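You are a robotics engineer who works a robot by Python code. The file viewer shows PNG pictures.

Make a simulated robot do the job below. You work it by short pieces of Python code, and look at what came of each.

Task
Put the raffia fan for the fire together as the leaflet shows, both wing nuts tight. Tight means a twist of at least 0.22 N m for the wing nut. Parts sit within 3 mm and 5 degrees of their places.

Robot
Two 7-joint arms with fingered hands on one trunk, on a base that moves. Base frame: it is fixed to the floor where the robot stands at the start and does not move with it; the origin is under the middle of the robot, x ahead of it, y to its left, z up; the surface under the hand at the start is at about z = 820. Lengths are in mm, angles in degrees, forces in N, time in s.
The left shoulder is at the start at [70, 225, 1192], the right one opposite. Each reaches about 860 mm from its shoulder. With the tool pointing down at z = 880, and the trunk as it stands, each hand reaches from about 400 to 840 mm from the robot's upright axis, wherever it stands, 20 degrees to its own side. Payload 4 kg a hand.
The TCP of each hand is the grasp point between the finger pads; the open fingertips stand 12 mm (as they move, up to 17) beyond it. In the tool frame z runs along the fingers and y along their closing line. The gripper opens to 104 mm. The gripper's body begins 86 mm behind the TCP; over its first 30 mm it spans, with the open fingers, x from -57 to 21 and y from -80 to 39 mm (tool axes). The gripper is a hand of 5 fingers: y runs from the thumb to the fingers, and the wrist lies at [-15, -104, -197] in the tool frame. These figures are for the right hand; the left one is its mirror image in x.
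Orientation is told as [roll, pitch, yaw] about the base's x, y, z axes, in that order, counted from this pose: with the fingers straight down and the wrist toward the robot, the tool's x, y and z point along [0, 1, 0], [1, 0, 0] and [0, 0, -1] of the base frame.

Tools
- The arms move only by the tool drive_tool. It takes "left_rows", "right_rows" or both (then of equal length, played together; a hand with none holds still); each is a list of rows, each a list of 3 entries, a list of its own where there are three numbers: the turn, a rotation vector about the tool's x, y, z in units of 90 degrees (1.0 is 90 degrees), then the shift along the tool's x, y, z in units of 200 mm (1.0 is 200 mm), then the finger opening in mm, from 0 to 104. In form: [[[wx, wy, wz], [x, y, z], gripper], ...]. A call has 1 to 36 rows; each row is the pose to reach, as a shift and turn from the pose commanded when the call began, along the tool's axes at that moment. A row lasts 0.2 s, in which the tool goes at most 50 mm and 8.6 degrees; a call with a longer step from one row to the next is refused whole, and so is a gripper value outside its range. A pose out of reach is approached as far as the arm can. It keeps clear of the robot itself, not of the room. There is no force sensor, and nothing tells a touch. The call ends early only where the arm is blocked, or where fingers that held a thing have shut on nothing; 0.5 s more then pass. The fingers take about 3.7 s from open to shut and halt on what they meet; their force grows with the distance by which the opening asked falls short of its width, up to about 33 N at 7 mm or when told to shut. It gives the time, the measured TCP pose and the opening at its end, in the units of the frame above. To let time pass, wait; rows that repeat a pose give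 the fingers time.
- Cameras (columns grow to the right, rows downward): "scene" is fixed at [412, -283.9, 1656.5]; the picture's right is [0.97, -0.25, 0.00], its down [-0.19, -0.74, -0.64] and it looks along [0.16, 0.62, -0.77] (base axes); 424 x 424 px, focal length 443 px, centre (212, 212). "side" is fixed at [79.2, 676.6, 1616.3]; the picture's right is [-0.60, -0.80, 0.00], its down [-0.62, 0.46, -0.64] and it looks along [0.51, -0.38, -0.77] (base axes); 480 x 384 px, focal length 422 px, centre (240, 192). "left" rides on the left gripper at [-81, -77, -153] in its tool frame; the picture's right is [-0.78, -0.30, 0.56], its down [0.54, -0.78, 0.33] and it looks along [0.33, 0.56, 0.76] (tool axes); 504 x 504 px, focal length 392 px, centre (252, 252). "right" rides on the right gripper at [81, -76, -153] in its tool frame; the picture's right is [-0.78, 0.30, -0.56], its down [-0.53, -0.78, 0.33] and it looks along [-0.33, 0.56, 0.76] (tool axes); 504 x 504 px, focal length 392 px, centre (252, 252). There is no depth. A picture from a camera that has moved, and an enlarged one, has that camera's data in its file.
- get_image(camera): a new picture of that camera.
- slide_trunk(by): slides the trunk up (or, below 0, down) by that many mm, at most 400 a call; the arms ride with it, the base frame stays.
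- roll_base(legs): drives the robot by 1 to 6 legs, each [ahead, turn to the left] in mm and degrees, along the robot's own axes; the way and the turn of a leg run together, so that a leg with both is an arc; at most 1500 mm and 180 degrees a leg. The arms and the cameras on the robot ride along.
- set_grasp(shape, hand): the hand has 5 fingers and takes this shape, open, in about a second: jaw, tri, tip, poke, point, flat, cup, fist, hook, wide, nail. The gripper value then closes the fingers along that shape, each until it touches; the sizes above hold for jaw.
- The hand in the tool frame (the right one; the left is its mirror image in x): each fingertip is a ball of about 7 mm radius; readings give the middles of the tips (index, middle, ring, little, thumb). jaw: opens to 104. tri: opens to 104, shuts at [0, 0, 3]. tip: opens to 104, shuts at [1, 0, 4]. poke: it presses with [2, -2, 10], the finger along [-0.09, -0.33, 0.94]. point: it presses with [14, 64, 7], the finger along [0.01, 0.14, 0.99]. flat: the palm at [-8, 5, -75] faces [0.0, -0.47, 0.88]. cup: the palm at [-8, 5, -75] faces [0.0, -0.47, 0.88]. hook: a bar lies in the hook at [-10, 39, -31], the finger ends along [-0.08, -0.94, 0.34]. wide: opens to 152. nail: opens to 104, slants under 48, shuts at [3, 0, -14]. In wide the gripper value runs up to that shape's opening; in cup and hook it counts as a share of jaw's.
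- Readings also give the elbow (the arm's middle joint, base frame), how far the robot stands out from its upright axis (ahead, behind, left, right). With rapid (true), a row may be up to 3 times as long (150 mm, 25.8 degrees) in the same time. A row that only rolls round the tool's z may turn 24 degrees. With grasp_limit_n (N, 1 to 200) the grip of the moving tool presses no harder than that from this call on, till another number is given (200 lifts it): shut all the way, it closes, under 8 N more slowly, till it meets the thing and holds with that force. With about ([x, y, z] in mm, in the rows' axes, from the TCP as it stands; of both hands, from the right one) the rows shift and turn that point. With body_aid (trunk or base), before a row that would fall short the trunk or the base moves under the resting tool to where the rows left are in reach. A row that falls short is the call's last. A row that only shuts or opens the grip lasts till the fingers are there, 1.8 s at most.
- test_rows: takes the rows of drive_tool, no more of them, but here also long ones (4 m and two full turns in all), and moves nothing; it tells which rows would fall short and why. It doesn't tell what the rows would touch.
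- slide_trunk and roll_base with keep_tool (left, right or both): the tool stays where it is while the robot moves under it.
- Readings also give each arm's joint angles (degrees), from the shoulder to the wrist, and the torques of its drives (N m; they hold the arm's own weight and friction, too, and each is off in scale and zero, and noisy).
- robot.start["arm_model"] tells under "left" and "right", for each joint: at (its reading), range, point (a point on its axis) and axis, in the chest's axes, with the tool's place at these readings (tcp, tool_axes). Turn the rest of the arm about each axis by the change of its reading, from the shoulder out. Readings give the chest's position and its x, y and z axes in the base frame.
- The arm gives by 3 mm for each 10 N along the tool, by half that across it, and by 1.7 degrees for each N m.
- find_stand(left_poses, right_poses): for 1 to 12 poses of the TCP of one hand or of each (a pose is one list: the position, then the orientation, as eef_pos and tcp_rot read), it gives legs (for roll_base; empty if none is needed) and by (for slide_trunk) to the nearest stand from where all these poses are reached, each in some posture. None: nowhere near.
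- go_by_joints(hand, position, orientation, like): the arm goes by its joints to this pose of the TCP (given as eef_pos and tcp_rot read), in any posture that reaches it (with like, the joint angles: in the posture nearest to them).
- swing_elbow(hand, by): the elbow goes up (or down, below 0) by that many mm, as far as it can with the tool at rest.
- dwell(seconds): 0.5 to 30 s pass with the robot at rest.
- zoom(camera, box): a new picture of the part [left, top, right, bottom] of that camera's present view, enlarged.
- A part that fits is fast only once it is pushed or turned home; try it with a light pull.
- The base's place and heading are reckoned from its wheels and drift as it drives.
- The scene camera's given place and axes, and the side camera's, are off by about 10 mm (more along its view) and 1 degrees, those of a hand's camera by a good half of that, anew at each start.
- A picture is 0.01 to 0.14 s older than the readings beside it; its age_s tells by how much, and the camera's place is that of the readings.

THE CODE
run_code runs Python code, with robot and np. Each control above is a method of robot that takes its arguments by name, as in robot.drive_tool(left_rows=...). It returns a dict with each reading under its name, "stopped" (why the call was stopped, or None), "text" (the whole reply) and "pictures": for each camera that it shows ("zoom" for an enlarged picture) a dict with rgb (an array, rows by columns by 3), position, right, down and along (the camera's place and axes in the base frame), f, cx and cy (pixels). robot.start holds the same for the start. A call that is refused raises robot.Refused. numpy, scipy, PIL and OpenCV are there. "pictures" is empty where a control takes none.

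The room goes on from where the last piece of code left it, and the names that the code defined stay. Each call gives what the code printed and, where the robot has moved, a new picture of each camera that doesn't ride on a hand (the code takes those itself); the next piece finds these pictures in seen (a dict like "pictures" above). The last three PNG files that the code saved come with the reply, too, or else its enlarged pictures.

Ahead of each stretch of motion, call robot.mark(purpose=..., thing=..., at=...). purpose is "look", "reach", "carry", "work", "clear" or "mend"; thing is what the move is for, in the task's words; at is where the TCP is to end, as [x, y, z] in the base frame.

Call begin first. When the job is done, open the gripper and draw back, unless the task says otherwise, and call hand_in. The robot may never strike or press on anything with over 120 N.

Request:
begin()

```text
The code runs in /workdir/runs/start0.
t: 0.0
left_eef_pos: [377.2, 399.7, 1058.3]
left_tcp_rot: [0.0, 0.0, 0.0]
left_finger_gap: 103.4
left_shape: jaw
left_fingertips: [[-6.4, 57.9, 2.9], [10.7, 58.6, 4.5], [28.3, 59.5, -0.4], [43.0, 57.2, -19.2], [-0.5, -59.2, 1.8]]
left_joint angles: [-15.1, 66.3, 45.4, 134.4, 73.4, -93.6, 25.9]
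left_joint torques: [3.81, 12.16, 4.04, 1.1, -0.11, 0.87, -0.12]
left_elbow: [49.6, 530.6, 1071.3]
right_eef_pos: [438.6, 46.4, 1113.4]
right_tcp_rot: [0.0, 0.1, -0.1]
right_finger_gap: 103.7
right_shape: jaw
right_fingertips: [[6.1, 59.1, 2.9], [-10.3, 58.6, 4.1], [-28.1, 59.2, 0.7], [-43.2, 56.5, -19.6], [0.3, -59.2, 2.2]]
right_joint angles: [109.7, 12.3, -85.8, 113.0, -105.5, 96.8, -80.8]
right_joint torques: [14.45, 1.2, 6.72, -1.5, -0.89, -0.18, 0.22]
right_elbow: [378.1, -276.8, 1304.0]
trunk travel left (down, up): [-687.0, 253.0]
robot x, y, heading: [1.0, -0.4, -0.1]
stands out: [515.0, 270.0, 608.0, 335.0]
chest position: [-0.7, -0.2, 1190.9]
chest axes: [[1.0, 0.0, -0.0001], [0.0, 1.0, -0.0002], [0.0001, 0.0002, 1.0]]
at 0 s; pictures: scene, side
```

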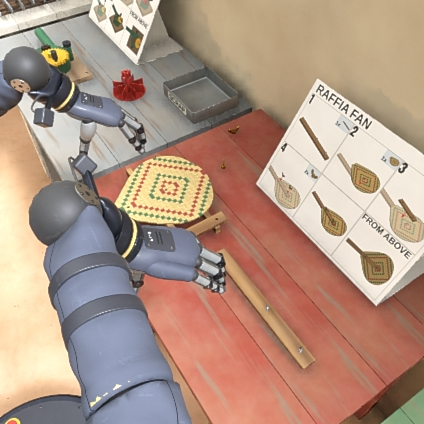

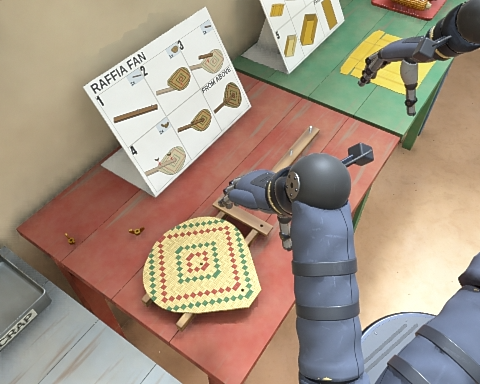

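```python
from PIL import Image
import numpy as np
def save(p,name): Image.fromarray(np.asarray(p['rgb']).astype('uint8')).save(name)
def zoom(cam,box,name):
    r=robot.zoom(camera=cam,box=box); p=r['pictures']['zoom']; save(p,name); return p
p=zoom('scene',[255,70,424,310],'a.png');print(p['rgb'].shape,{k:v for k,v in p.items() if k!='rgb'})
p=zoom('side',[75,0,265,200],'b.png');print(p['rgb'].shape)
print(robot.start.keys()); print(robot.start['arm_model'])
```

```text
(424, 424, 3) {'position': array([ 412. , -283.9, 1656.5]), 'right': array([ 0.9692, -0.2461,  0.    ]), 'down': array([-0.1884, -0.7421, -0.6433]), 'along': array([ 0.1583,  0.6235, -0.7656]), 'f': 782.6, 'cx': 49.5, 'cy': 250.9, 'age_s': 0.045}
(384, 480, 3)
dict_keys(['stopped', 'text', 't', 'left_eef_pos', 'left_tcp_rot', 'left_finger_gap', 'left_shape', 'left_fingertips', 'left_joint angles', 'left_joint torques', 'left_elbow', 'right_eef_pos', 'right_tcp_rot', 'right_finger_gap', 'right_shape', 'right_fingertips', 'right_joint angles', 'right_joint torques', 'right_elbow', 'trunk travel left (down, up)', 'robot x, y, heading', 'stands out', 'chest position', 'chest axes', 'pictures', 'arm_model'])
{'left': {'at': [-15.14, 66.26, 45.37, 134.41, 73.41, -93.58, 25.88], 'range': [[-66.0, 170.0], [-23.0, 147.0], [-147.0, 147.0], [2.0, 144.0], [-164.0, 164.0], [-115.0, 115.0], [-172.0, 172.0]], 'point': [[69.8, 154.8, 0.1], [69.8, 224.8, 0.1], [59.4, 315.4, -38.3], [52.1, 532.6, -119.1], [129.9, 506.4, -59.9], [273.1, 414.5, 64.5], [306.2, 414.5, 20.6]], 'axis': [[0.0, -1.0, -0.0002], [0.9653, 0.0, -0.261], [0.1051, -0.9155, 0.3884], [0.5192, -0.2826, -0.8066], [-0.6794, 0.4361, -0.5901], [-0.3487, -0.8995, -0.2633], [-0.6019, -0.0004, 0.7986]], 'slides': [False, False, False, False, False, False, False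], 'tcp': [377.6, 399.6, -132.8], 'tool_axes': [[0.0001, 1.0, 0.0006], [1.0, -0.0001, 0.0001], [0.0001, 0.0006, -1.0]]}, 'right': {'at': [109.68, 12.31, -85.85, 113.02, -105.5, 96.84, -80.83], 'range': [[-66.0, 170.0], [-23.0, 147.0], [-147.0, 147.0], [2.0, 144.0], [-164.0, 164.0], [-115.0, 115.0], [-172.0, 172.0]], 'point': [[69.8, -155.2, 0.0], [69.8, -225.2, 0.0], [160.9, -246.3, 32.6], [376.9, -276.1, 111.4], [375.6, -175.2, 118.6], [333.9, 31.4, 118.6], [367.0, 31.5, 74.7]], 'axis': [[0.0, -1.0, -0.0002], [0.3369, 0.0002, -0.9415], [0.9199, -0.2133, 0.3291], [-0.3506, -0.0709, 0.9338], [-0.1979, 0.9802, 0.0001], [-0.7884, -0.1591, -0.5942], [0.6019, 0.0002, -0.7986]], 'slides': [False, False, False, False, False, False, False], 'tcp': [438.3, 46.5, -78.6], 'tool_axes': [[0.0001, 1.0, 0.0003], [1.0, -0.0001, 0.0001], [0.0001, 0.0003, -1.0]]}}
at 0 s; pictures: a.png, b.png
```

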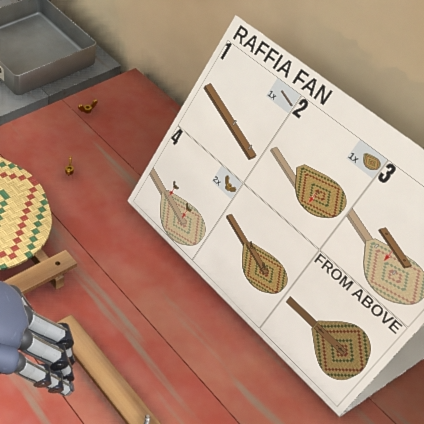

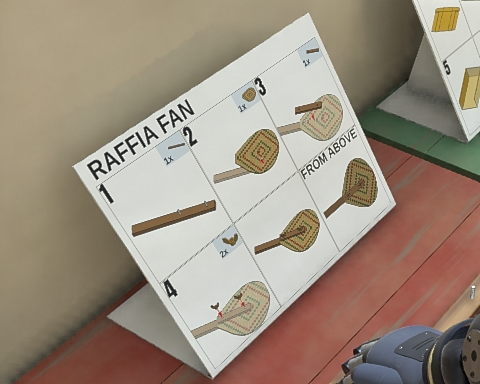

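```python
def zz(cam,box):
    return robot.zoom(camera=cam,box=box)['pictures']['zoom']
def mont(ps,name,cols=2,scale=1):
    ims=[np.asarray(p['rgb'] if isinstance(p,dict) else p).astype('uint8') for p in ps]
    h=max(i.shape[0] for i in ims);w=max(i.shape[1] for i in ims)
    rows=(len(ims)+cols-1)//cols
    M=np.zeros((rows*h,cols*w,3),'uint8')
    for k,i in enumerate(ims): M[(k//cols)*h:(k//cols)*h+i.shape[0],(k%cols)*w:(k%cols)*w+i.shape[1]]=i
    im=Image.fromarray(M)
    if scale!=1: im=im.resize((int(M.shape[1]*scale),int(M.shape[0]*scale)),Image.LANCZOS)
    im.save(name)
mont([zz('scene',b) for b in ([285,95,355,165],[325,135,395,205],[365,175,424,245],[255,145,325,215],[295,175,365,245],[335,225,405,295])],'a.png',3)
mont([zz('side',b) for b in ([95,70,175,134],[140,45,220,109],[165,25,245,89],[130,125,210,189],[155,90,235,154],[190,70,270,134])],'b.png',3)
```

```text
at 0 s; pictures: a.png, b.png
```

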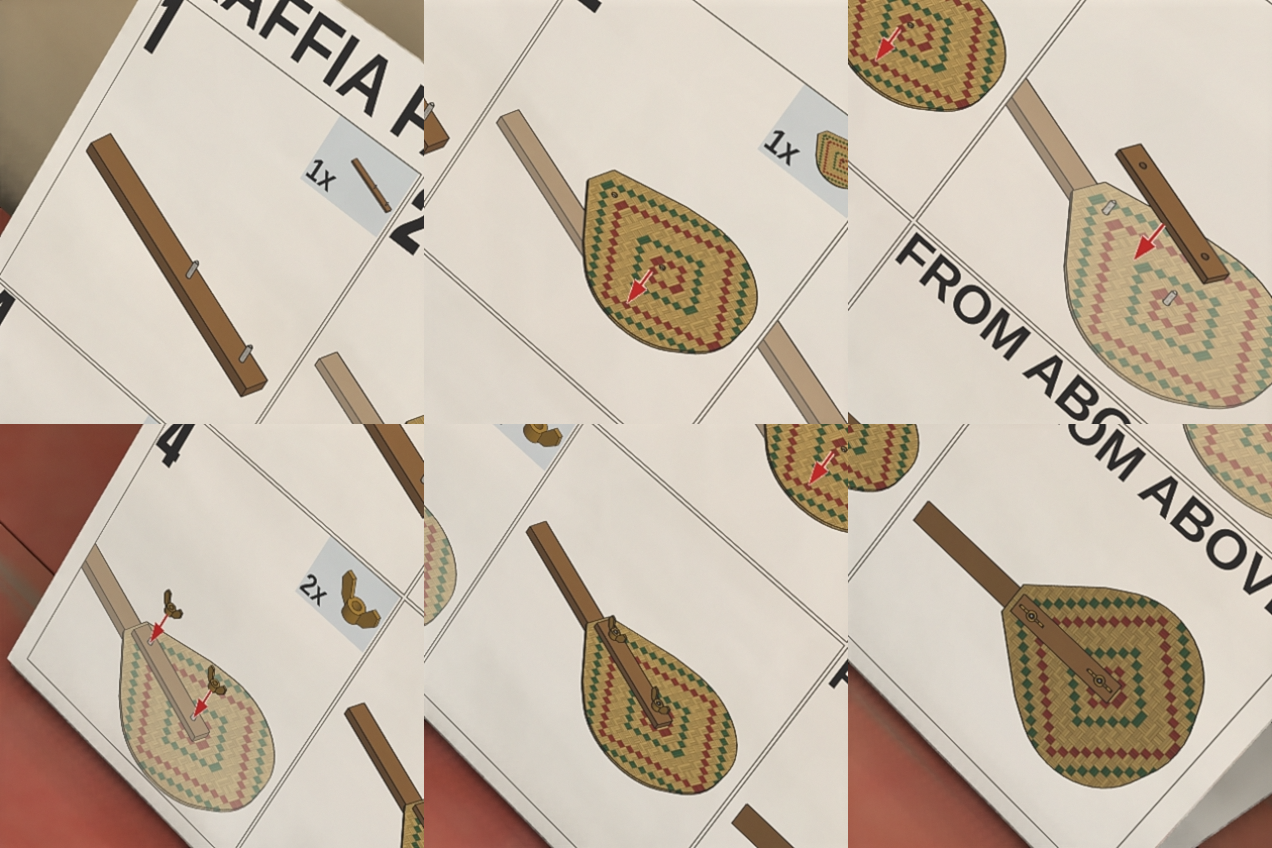

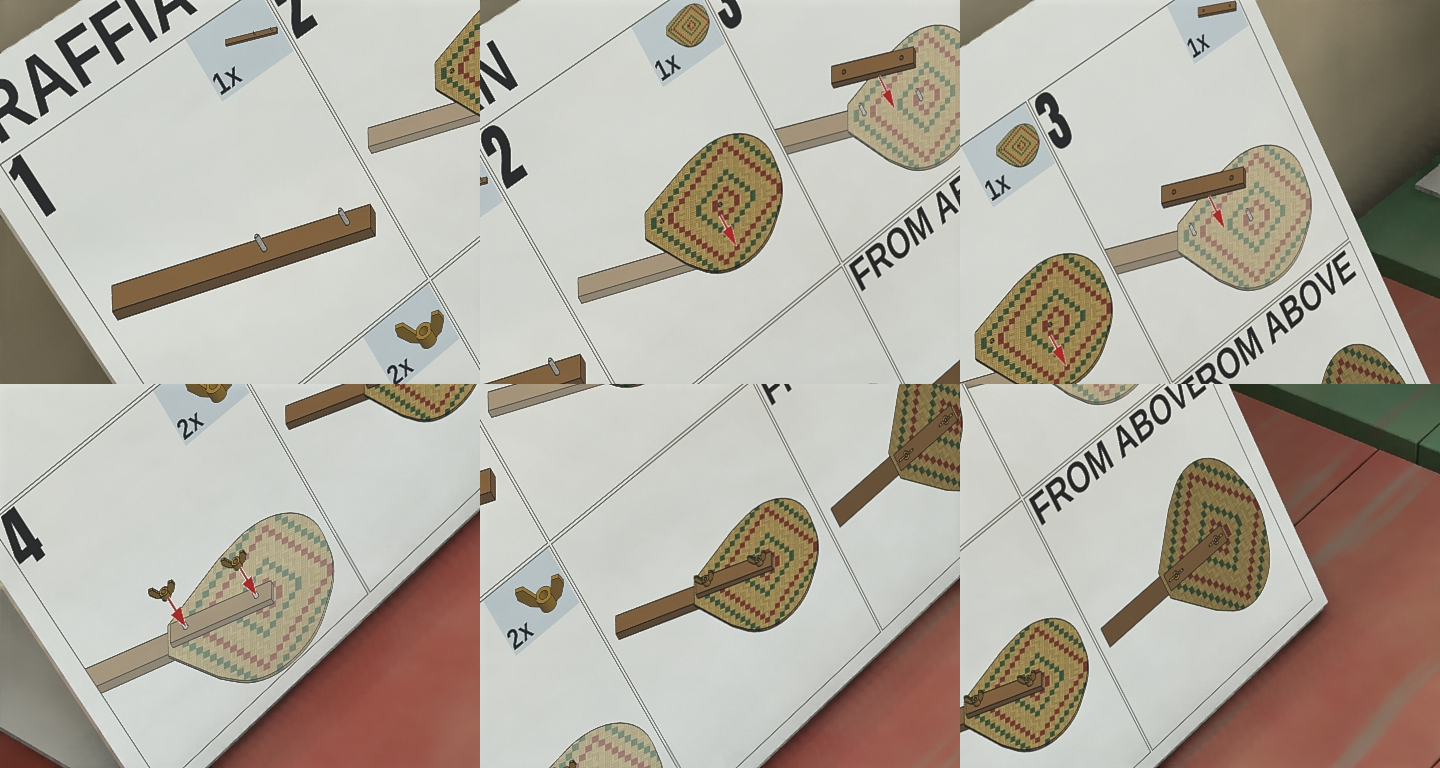

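```python
S1=zz('scene',[110,140,240,270]);S2=zz('scene',[200,240,340,380]);S3=zz('scene',[195,110,265,180])
D1=zz('side',[130,190,300,326]);D2=zz('side',[255,110,335,174]);D3=zz('side',[60,200,150,272])
mont([S1,S2,S3,D1,D2,D3],'a.png',3)
L0=robot.get_image(camera='left')['pictures']['left'];R0=robot.get_image(camera='right')['pictures']['right']
mont([L0,R0],'b.png',2)
```

```text
at 0 s; pictures: a.png, b.png
```

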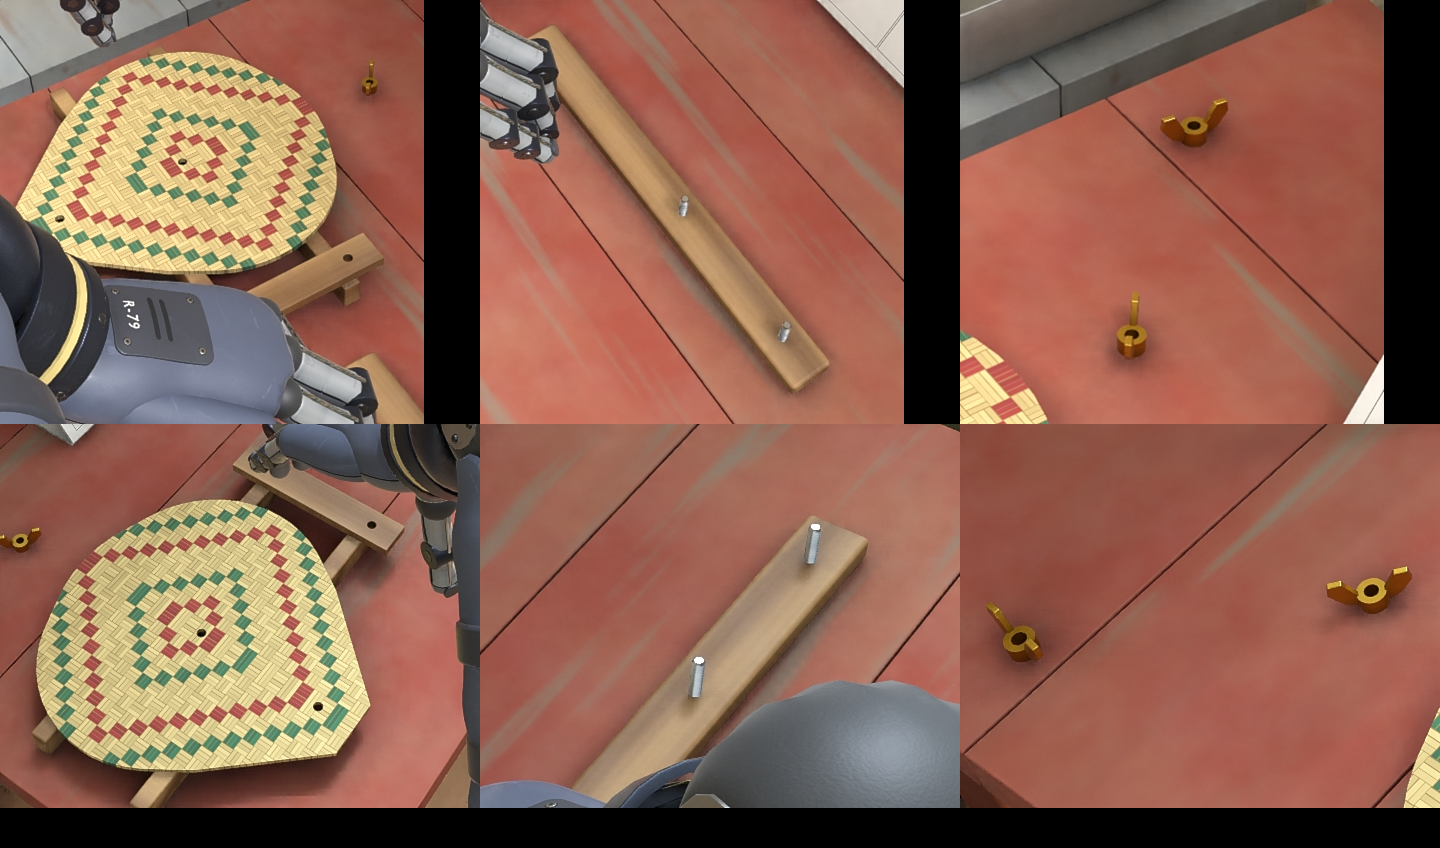

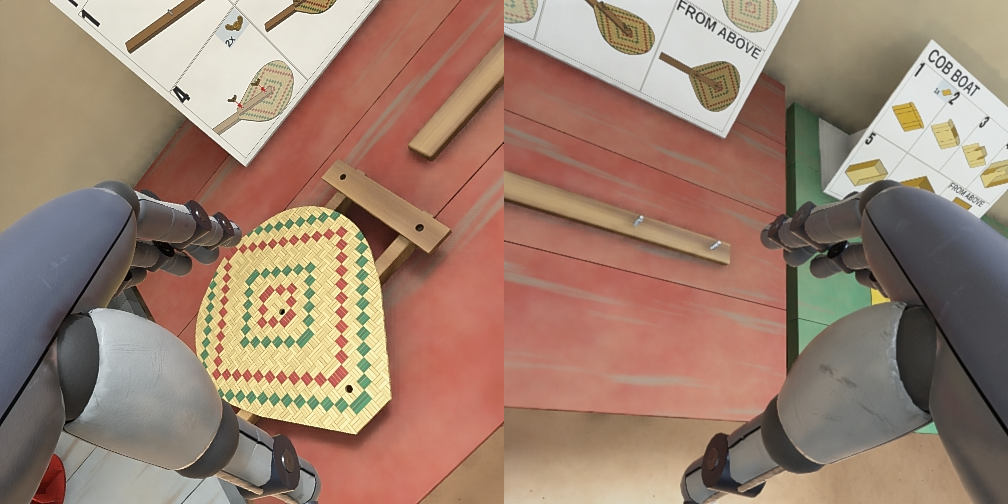

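```python
np.set_printoptions(precision=1,suppress=True)
def ray(p,u,v):
    d=np.array(p['along'])+np.array(p['right'])*(u-p['cx'])/p['f']+np.array(p['down'])*(v-p['cy'])/p['f']
    return np.array(p['position'],float),d/np.linalg.norm(d)
def onz(p,u,v,z):
    o,d=ray(p,u,v);return o+d*(z-o[2])/d[2]
def proj(p,X):
    q=np.array(X,float)-np.array(p['position']);z=q@np.array(p['along'])
    return np.array([p['cx']+p['f']*(q@np.array(p['right']))/z,p['cy']+p['f']*(q@np.array(p['down']))/z])
def tri(obs):
    A=np.zeros((3,3));b=np.zeros(3);rs=[]
    for p,u,v in obs:
        o,d=ray(p,u,v);M=np.eye(3)-np.outer(d,d);A+=M;b+=M@o;rs.append((o,d))
    X=np.linalg.solve(A,b)
    return X,[round(float(np.linalg.norm(np.cross(X-o,d))),1) for o,d in rs]
print('blade c',tri([(S1,182,161),(D1,201,633-424),(L0,282,312)]))
print('blade n',tri([(S1,60,218),(D1,318,706-424),(L0,349,389)]))
print('batten far',tri([(S1,348,258),(L0,343,177)]))
print('batten near',tri([(D1,371,524-424),(L0,419,228)]))
print('stud1 top',tri([(S2,685-480,199),(D2,698-480,661-424),(R0,643-504,217)]))
print('stud2 top',tri([(S2,786-480,324),(D2,815-480,527-424),(R0,720-504,242)]))
print('nutA',tri([(S3,1194-960,125),(D3,1019-960,637-424)]))
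print('nutB',tri([(S3,1132-960,334),(D3,1371-960,590-424)]))
for n,p in (('L',L0),('R',R0)): print({k:v for k,v in p.items() if k!='rgb'})
```

```text
blade c (array([483. , 474.3, 844.5]), [3.8, 1.7, 5.2])
blade n (array([383.4, 440.1, 844.9]), [5.0, 2.5, 7.5])
batten far (array([580.5, 344. , 851.5]), [4.1, 4.1])
batten near (array([486.8, 308.3, 835.9]), [3.5, 3.5])
stud1 top (array([622.2, 102. , 848.2]), [6.3, 2.3, 8.5])
stud2 top (array([654.1,   3.1, 849.8]), [7.0, 2.7, 9.6])
nutA (array([716.5, 667.2, 831.7]), [1.5, 1.5])
nutB (array([651.2, 539. , 830.1]), [1.6, 1.6])
{'position': array([ 300.5,  318.7, 1211.2]), 'right': array([-0.3, -0.8, -0.6]), 'down': array([-0.8,  0.5, -0.3]), 'along': array([ 0.6,  0.3, -0.8]), 'f': 392.2, 'cx': 252.0, 'cy': 252.0, 'age_s': 0.037}
{'position': array([ 361.2,  127.7, 1265.4]), 'right': array([ 0.3, -0.8,  0.6]), 'down': array([-0.8, -0.5, -0.3]), 'along': array([ 0.6, -0.3, -0.8]), 'f': 392.2, 'cx': 252.0, 'cy': 252.0, 'age_s': 0.03}
at 0 s; pictures: none, as the robot has not moved
```

```python
H1=zz('side',[345,0,480,125]);H2=zz('scene',[55,75,160,180]);H3=zz('scene',[120,200,235,315]);H4=zz('side',[205,150,330,255])
mont([H1,H2,H3,H4],'a.png',2,1.5)
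La=zz('left',[310,140,470,300]);Lb=zz('left',[200,340,400,504]);Lc=zz('left',[390,50,504,170]);Ra=zz('right',[110,170,240,300])
mont([La,Lb,Lc,Ra],'b.png',2,1.3)
print([onz(robot.start['pictures']['side'],u,v,820) for u,v in ((225,384),(400,140),(17,230),(213,378))])
```

```text
[array([269.1, 567.7, 820. ]), array([ 494.4, -181.2,  820. ]), array([823.9, 754.8, 820. ]), array([290.3, 579. , 820. ])]
at 0 s; pictures: a.png, b.png
```

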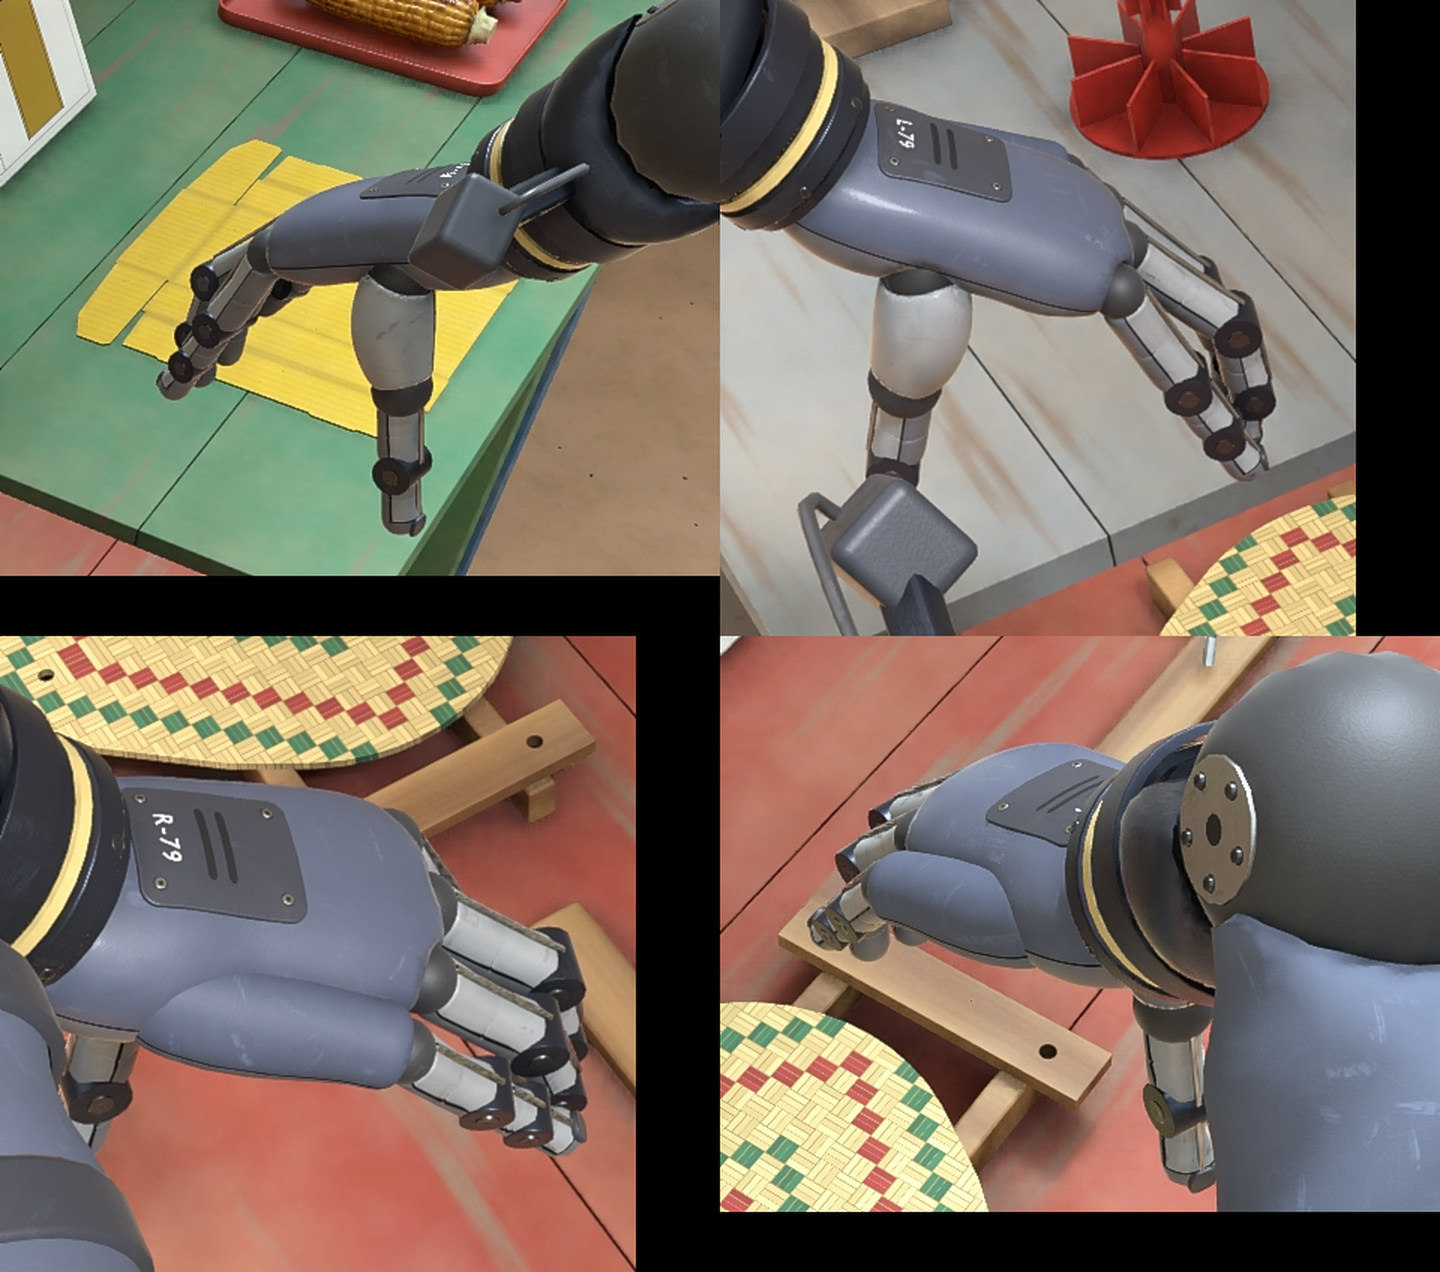

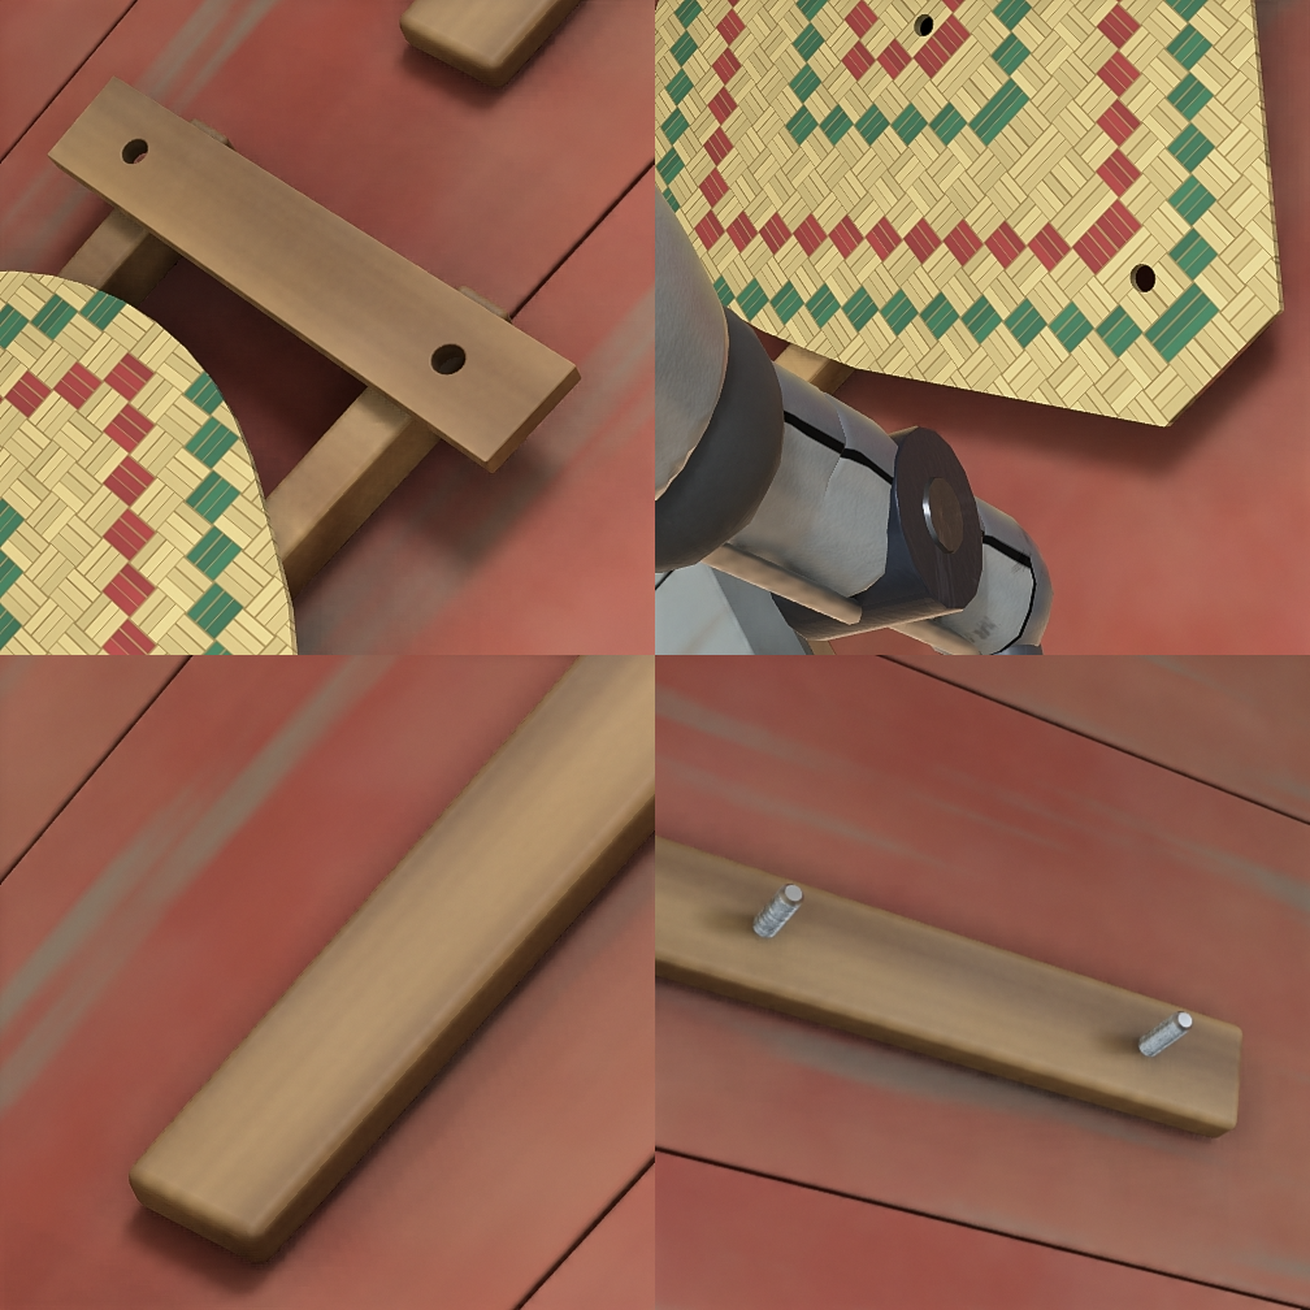

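```python
import time,cv2,pickle
SZ={'scene':(424,424),'side':(480,384),'left':(504,504),'right':(504,504)}
def hires(cam,k=4):
    W,H=SZ[cam];M=np.zeros((H*k,W*k,3),'uint8')
    for i in range(k):
        for j in range(k):
            p=zz(cam,[j*W/k,i*H/k,(j+1)*W/k,(i+1)*H/k])
            M[i*H:(i+1)*H,j*W:(j+1)*W]=p['rgb']
            if i==0 and j==0: q=dict(p)
    q['rgb']=M;q['cam']=cam
    return q
t=time.time()
V0={c:hires(c,4) for c in SZ}
print(time.time()-t)
np.set_printoptions(precision=4,suppress=True)
for c,p in V0.items(): print(c,{k:v for k,v in p.items() if k!='rgb'})
np.set_printoptions(precision=1,suppress=True)
save(V0['scene'],'a.png');save(V0['side'],'b.png');save(V0['left'],'c.png')
```

```text
15.26190710067749
scene {'position': array([ 412. , -283.9, 1656.5]), 'right': array([ 0.9692, -0.2461,  0.    ]), 'down': array([-0.1884, -0.7421, -0.6433]), 'along': array([ 0.1583,  0.6235, -0.7656]), 'f': 1772.0, 'cx': 848.0, 'cy': 848.0, 'age_s': 0.045, 'cam': 'scene'}
side {'position': array([  79.2,  676.6, 1616.3]), 'right': array([-0.5997, -0.8002,  0.    ]), 'down': array([-0.6154,  0.4612, -0.6391]), 'along': array([ 0.5115, -0.3833, -0.7691]), 'f': 1687.7, 'cx': 960.0, 'cy': 768.0, 'age_s': 0.046, 'cam': 'side'}
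left {'position': array([ 300.5,  318.7, 1211.2]), 'right': array([-0.2961, -0.7761, -0.5568]), 'down': array([-0.778 ,  0.5342, -0.3307]), 'along': array([ 0.5541,  0.3353, -0.762 ]), 'f': 1568.6, 'cx': 1008.0, 'cy': 1008.0, 'age_s': 0.037, 'cam': 'left'}
right {'position': array([ 361.2,  127.7, 1265.4]), 'right': array([ 0.2973, -0.7752,  0.5574]), 'down': array([-0.7764, -0.5361, -0.3314]), 'along': array([ 0.5557, -0.3342, -0.7612]), 'f': 1568.6, 'cx': 1008.0, 'cy': 1008.0, 'age_s': 0.03, 'cam': 'right'}
at 0 s; pictures: a.png, b.png
```

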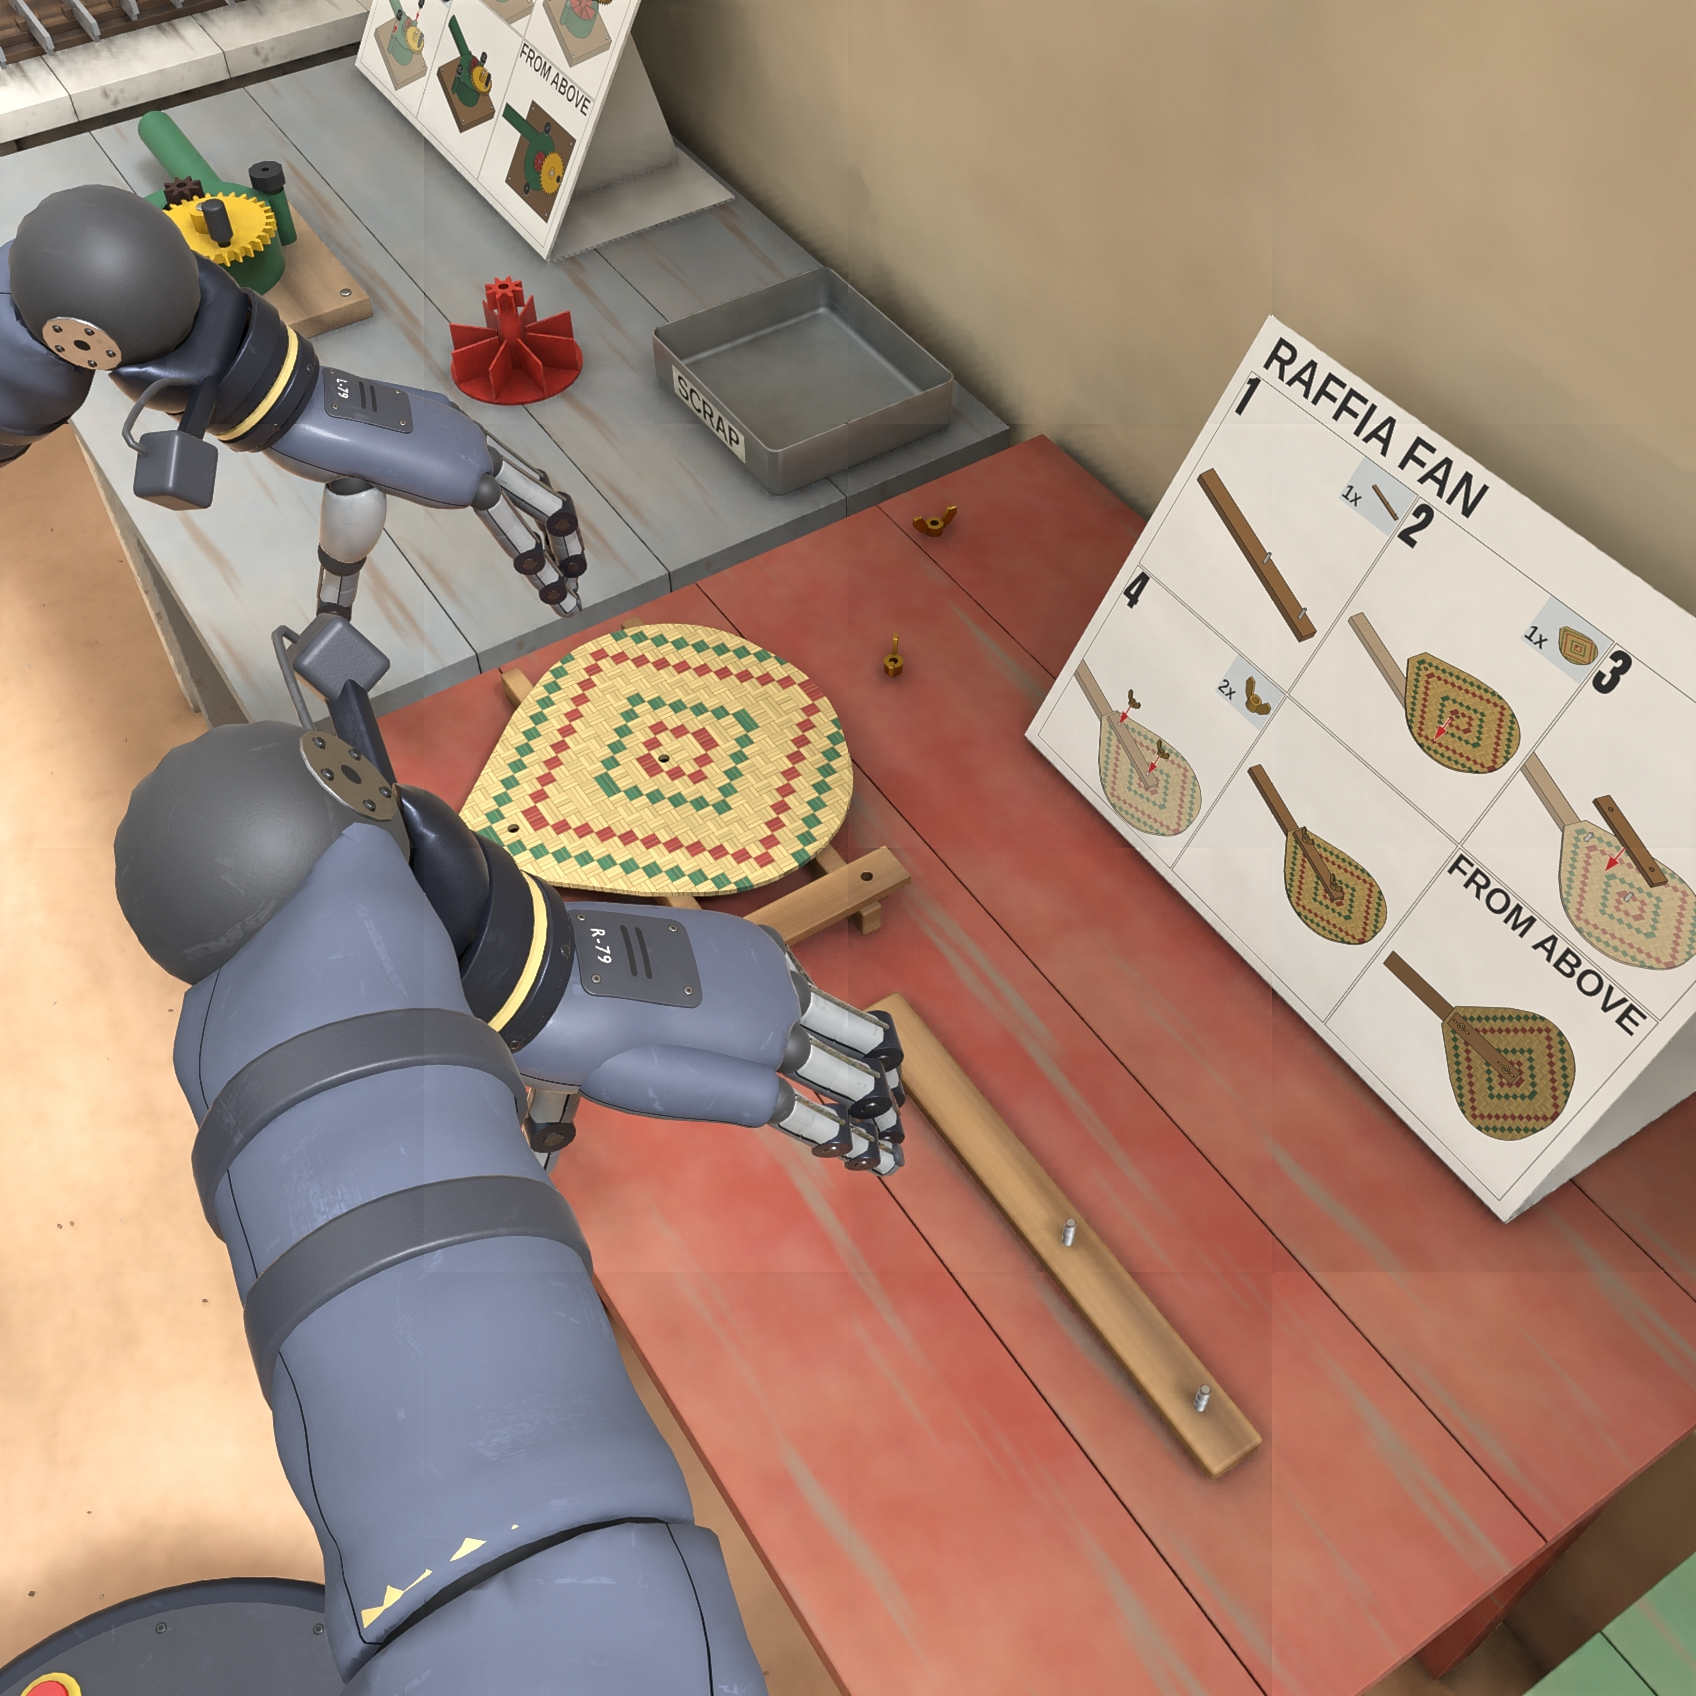

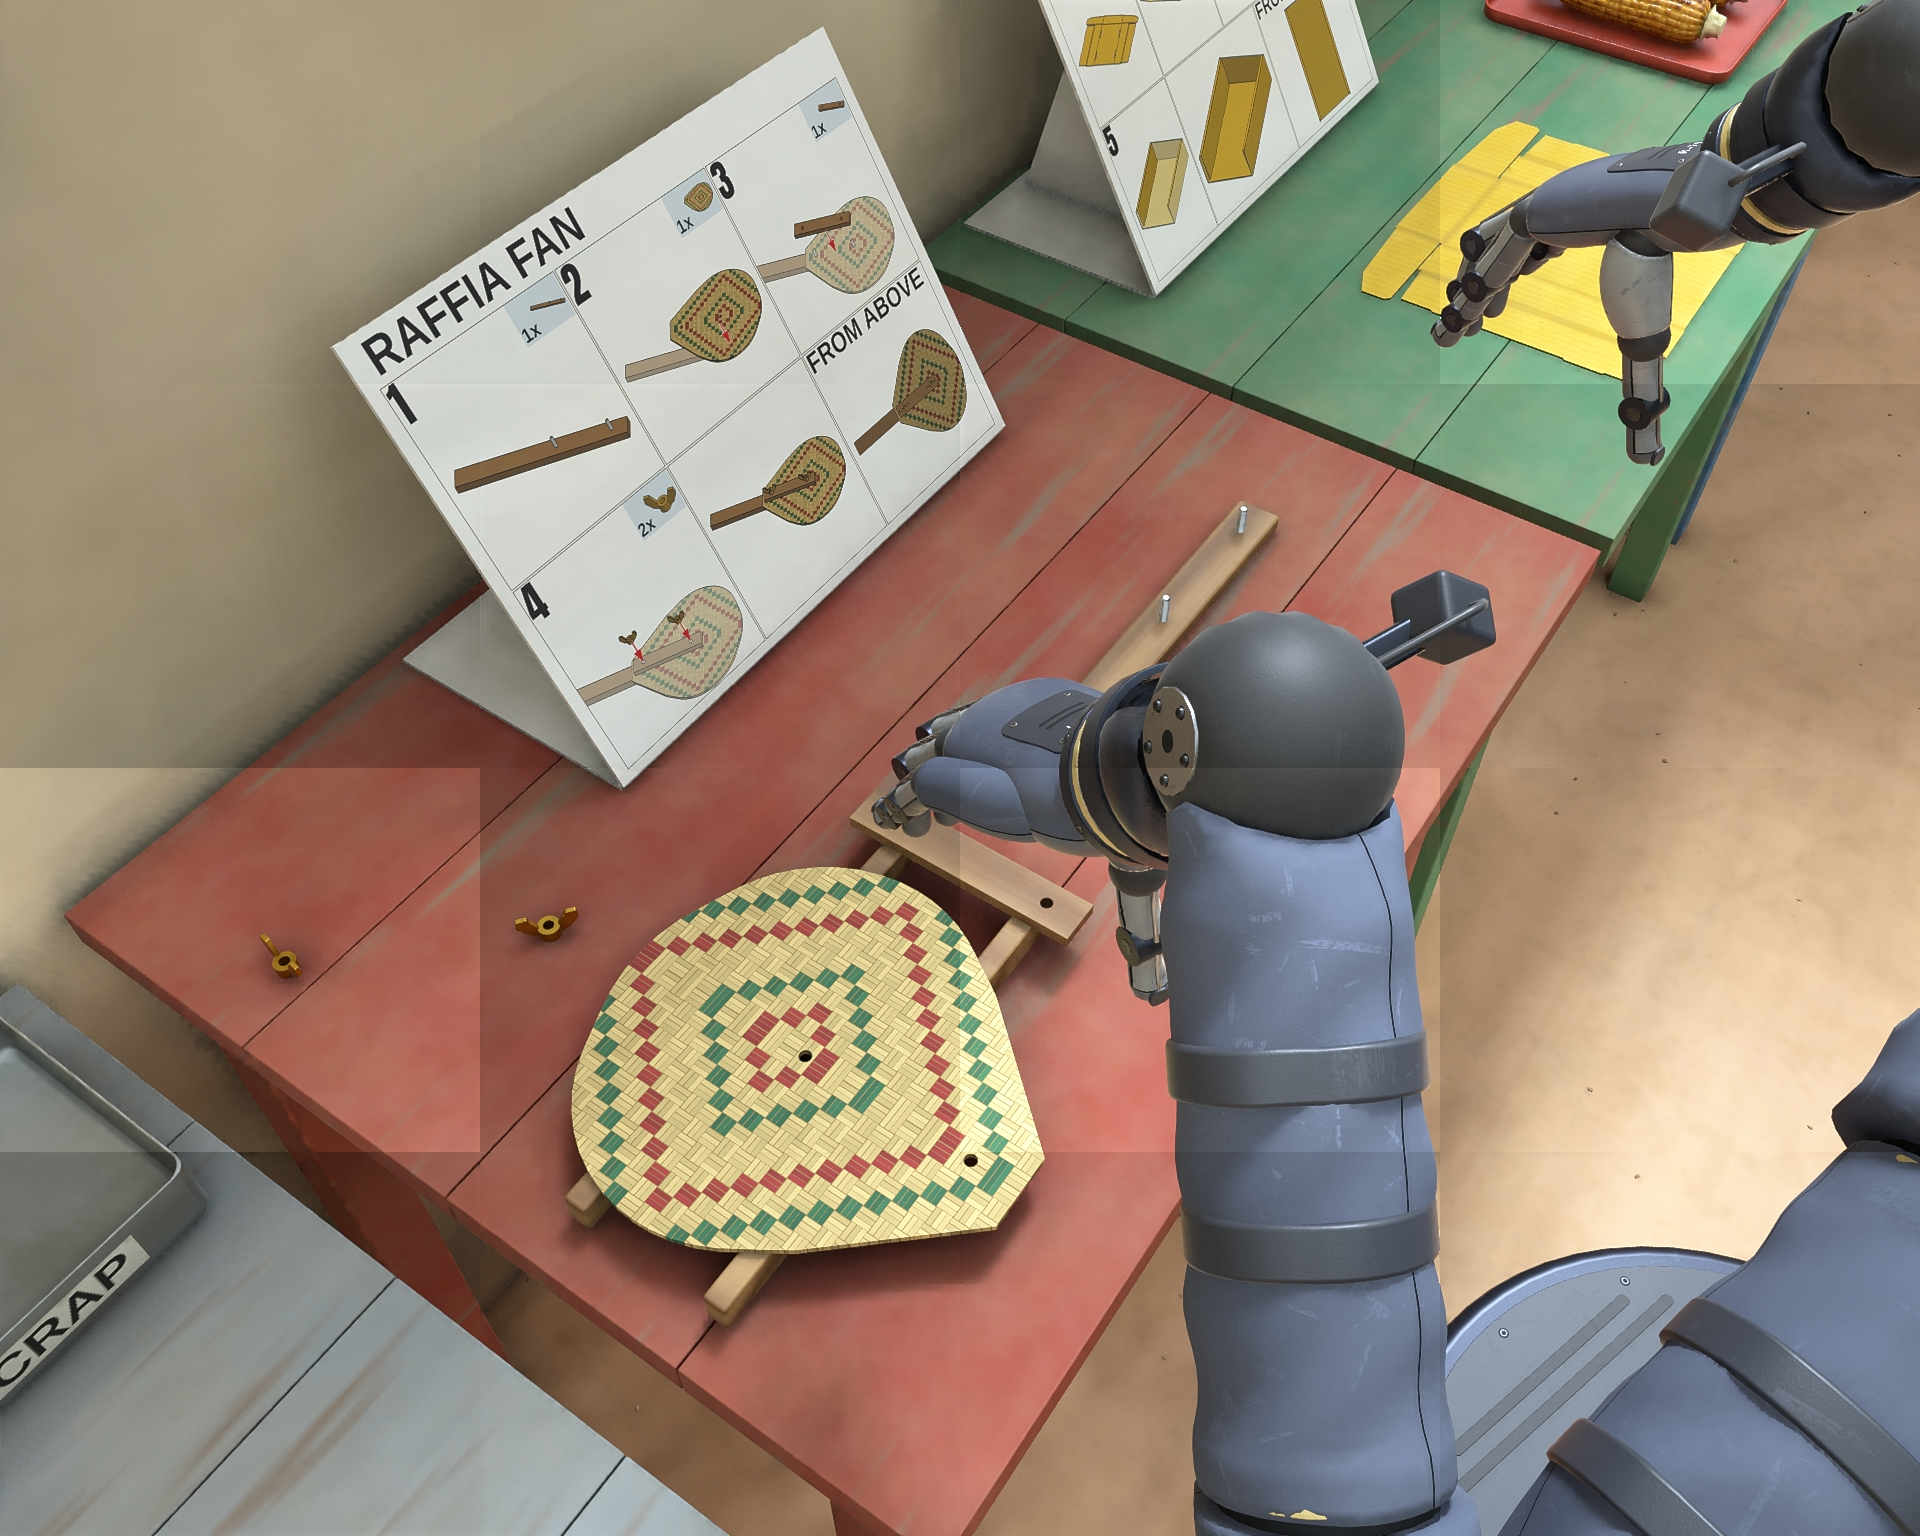

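```python
save(V0['left'],'a.png');save(V0['right'],'b.png')
```

```text
at 0 s; pictures: none, as the robot has not moved
```

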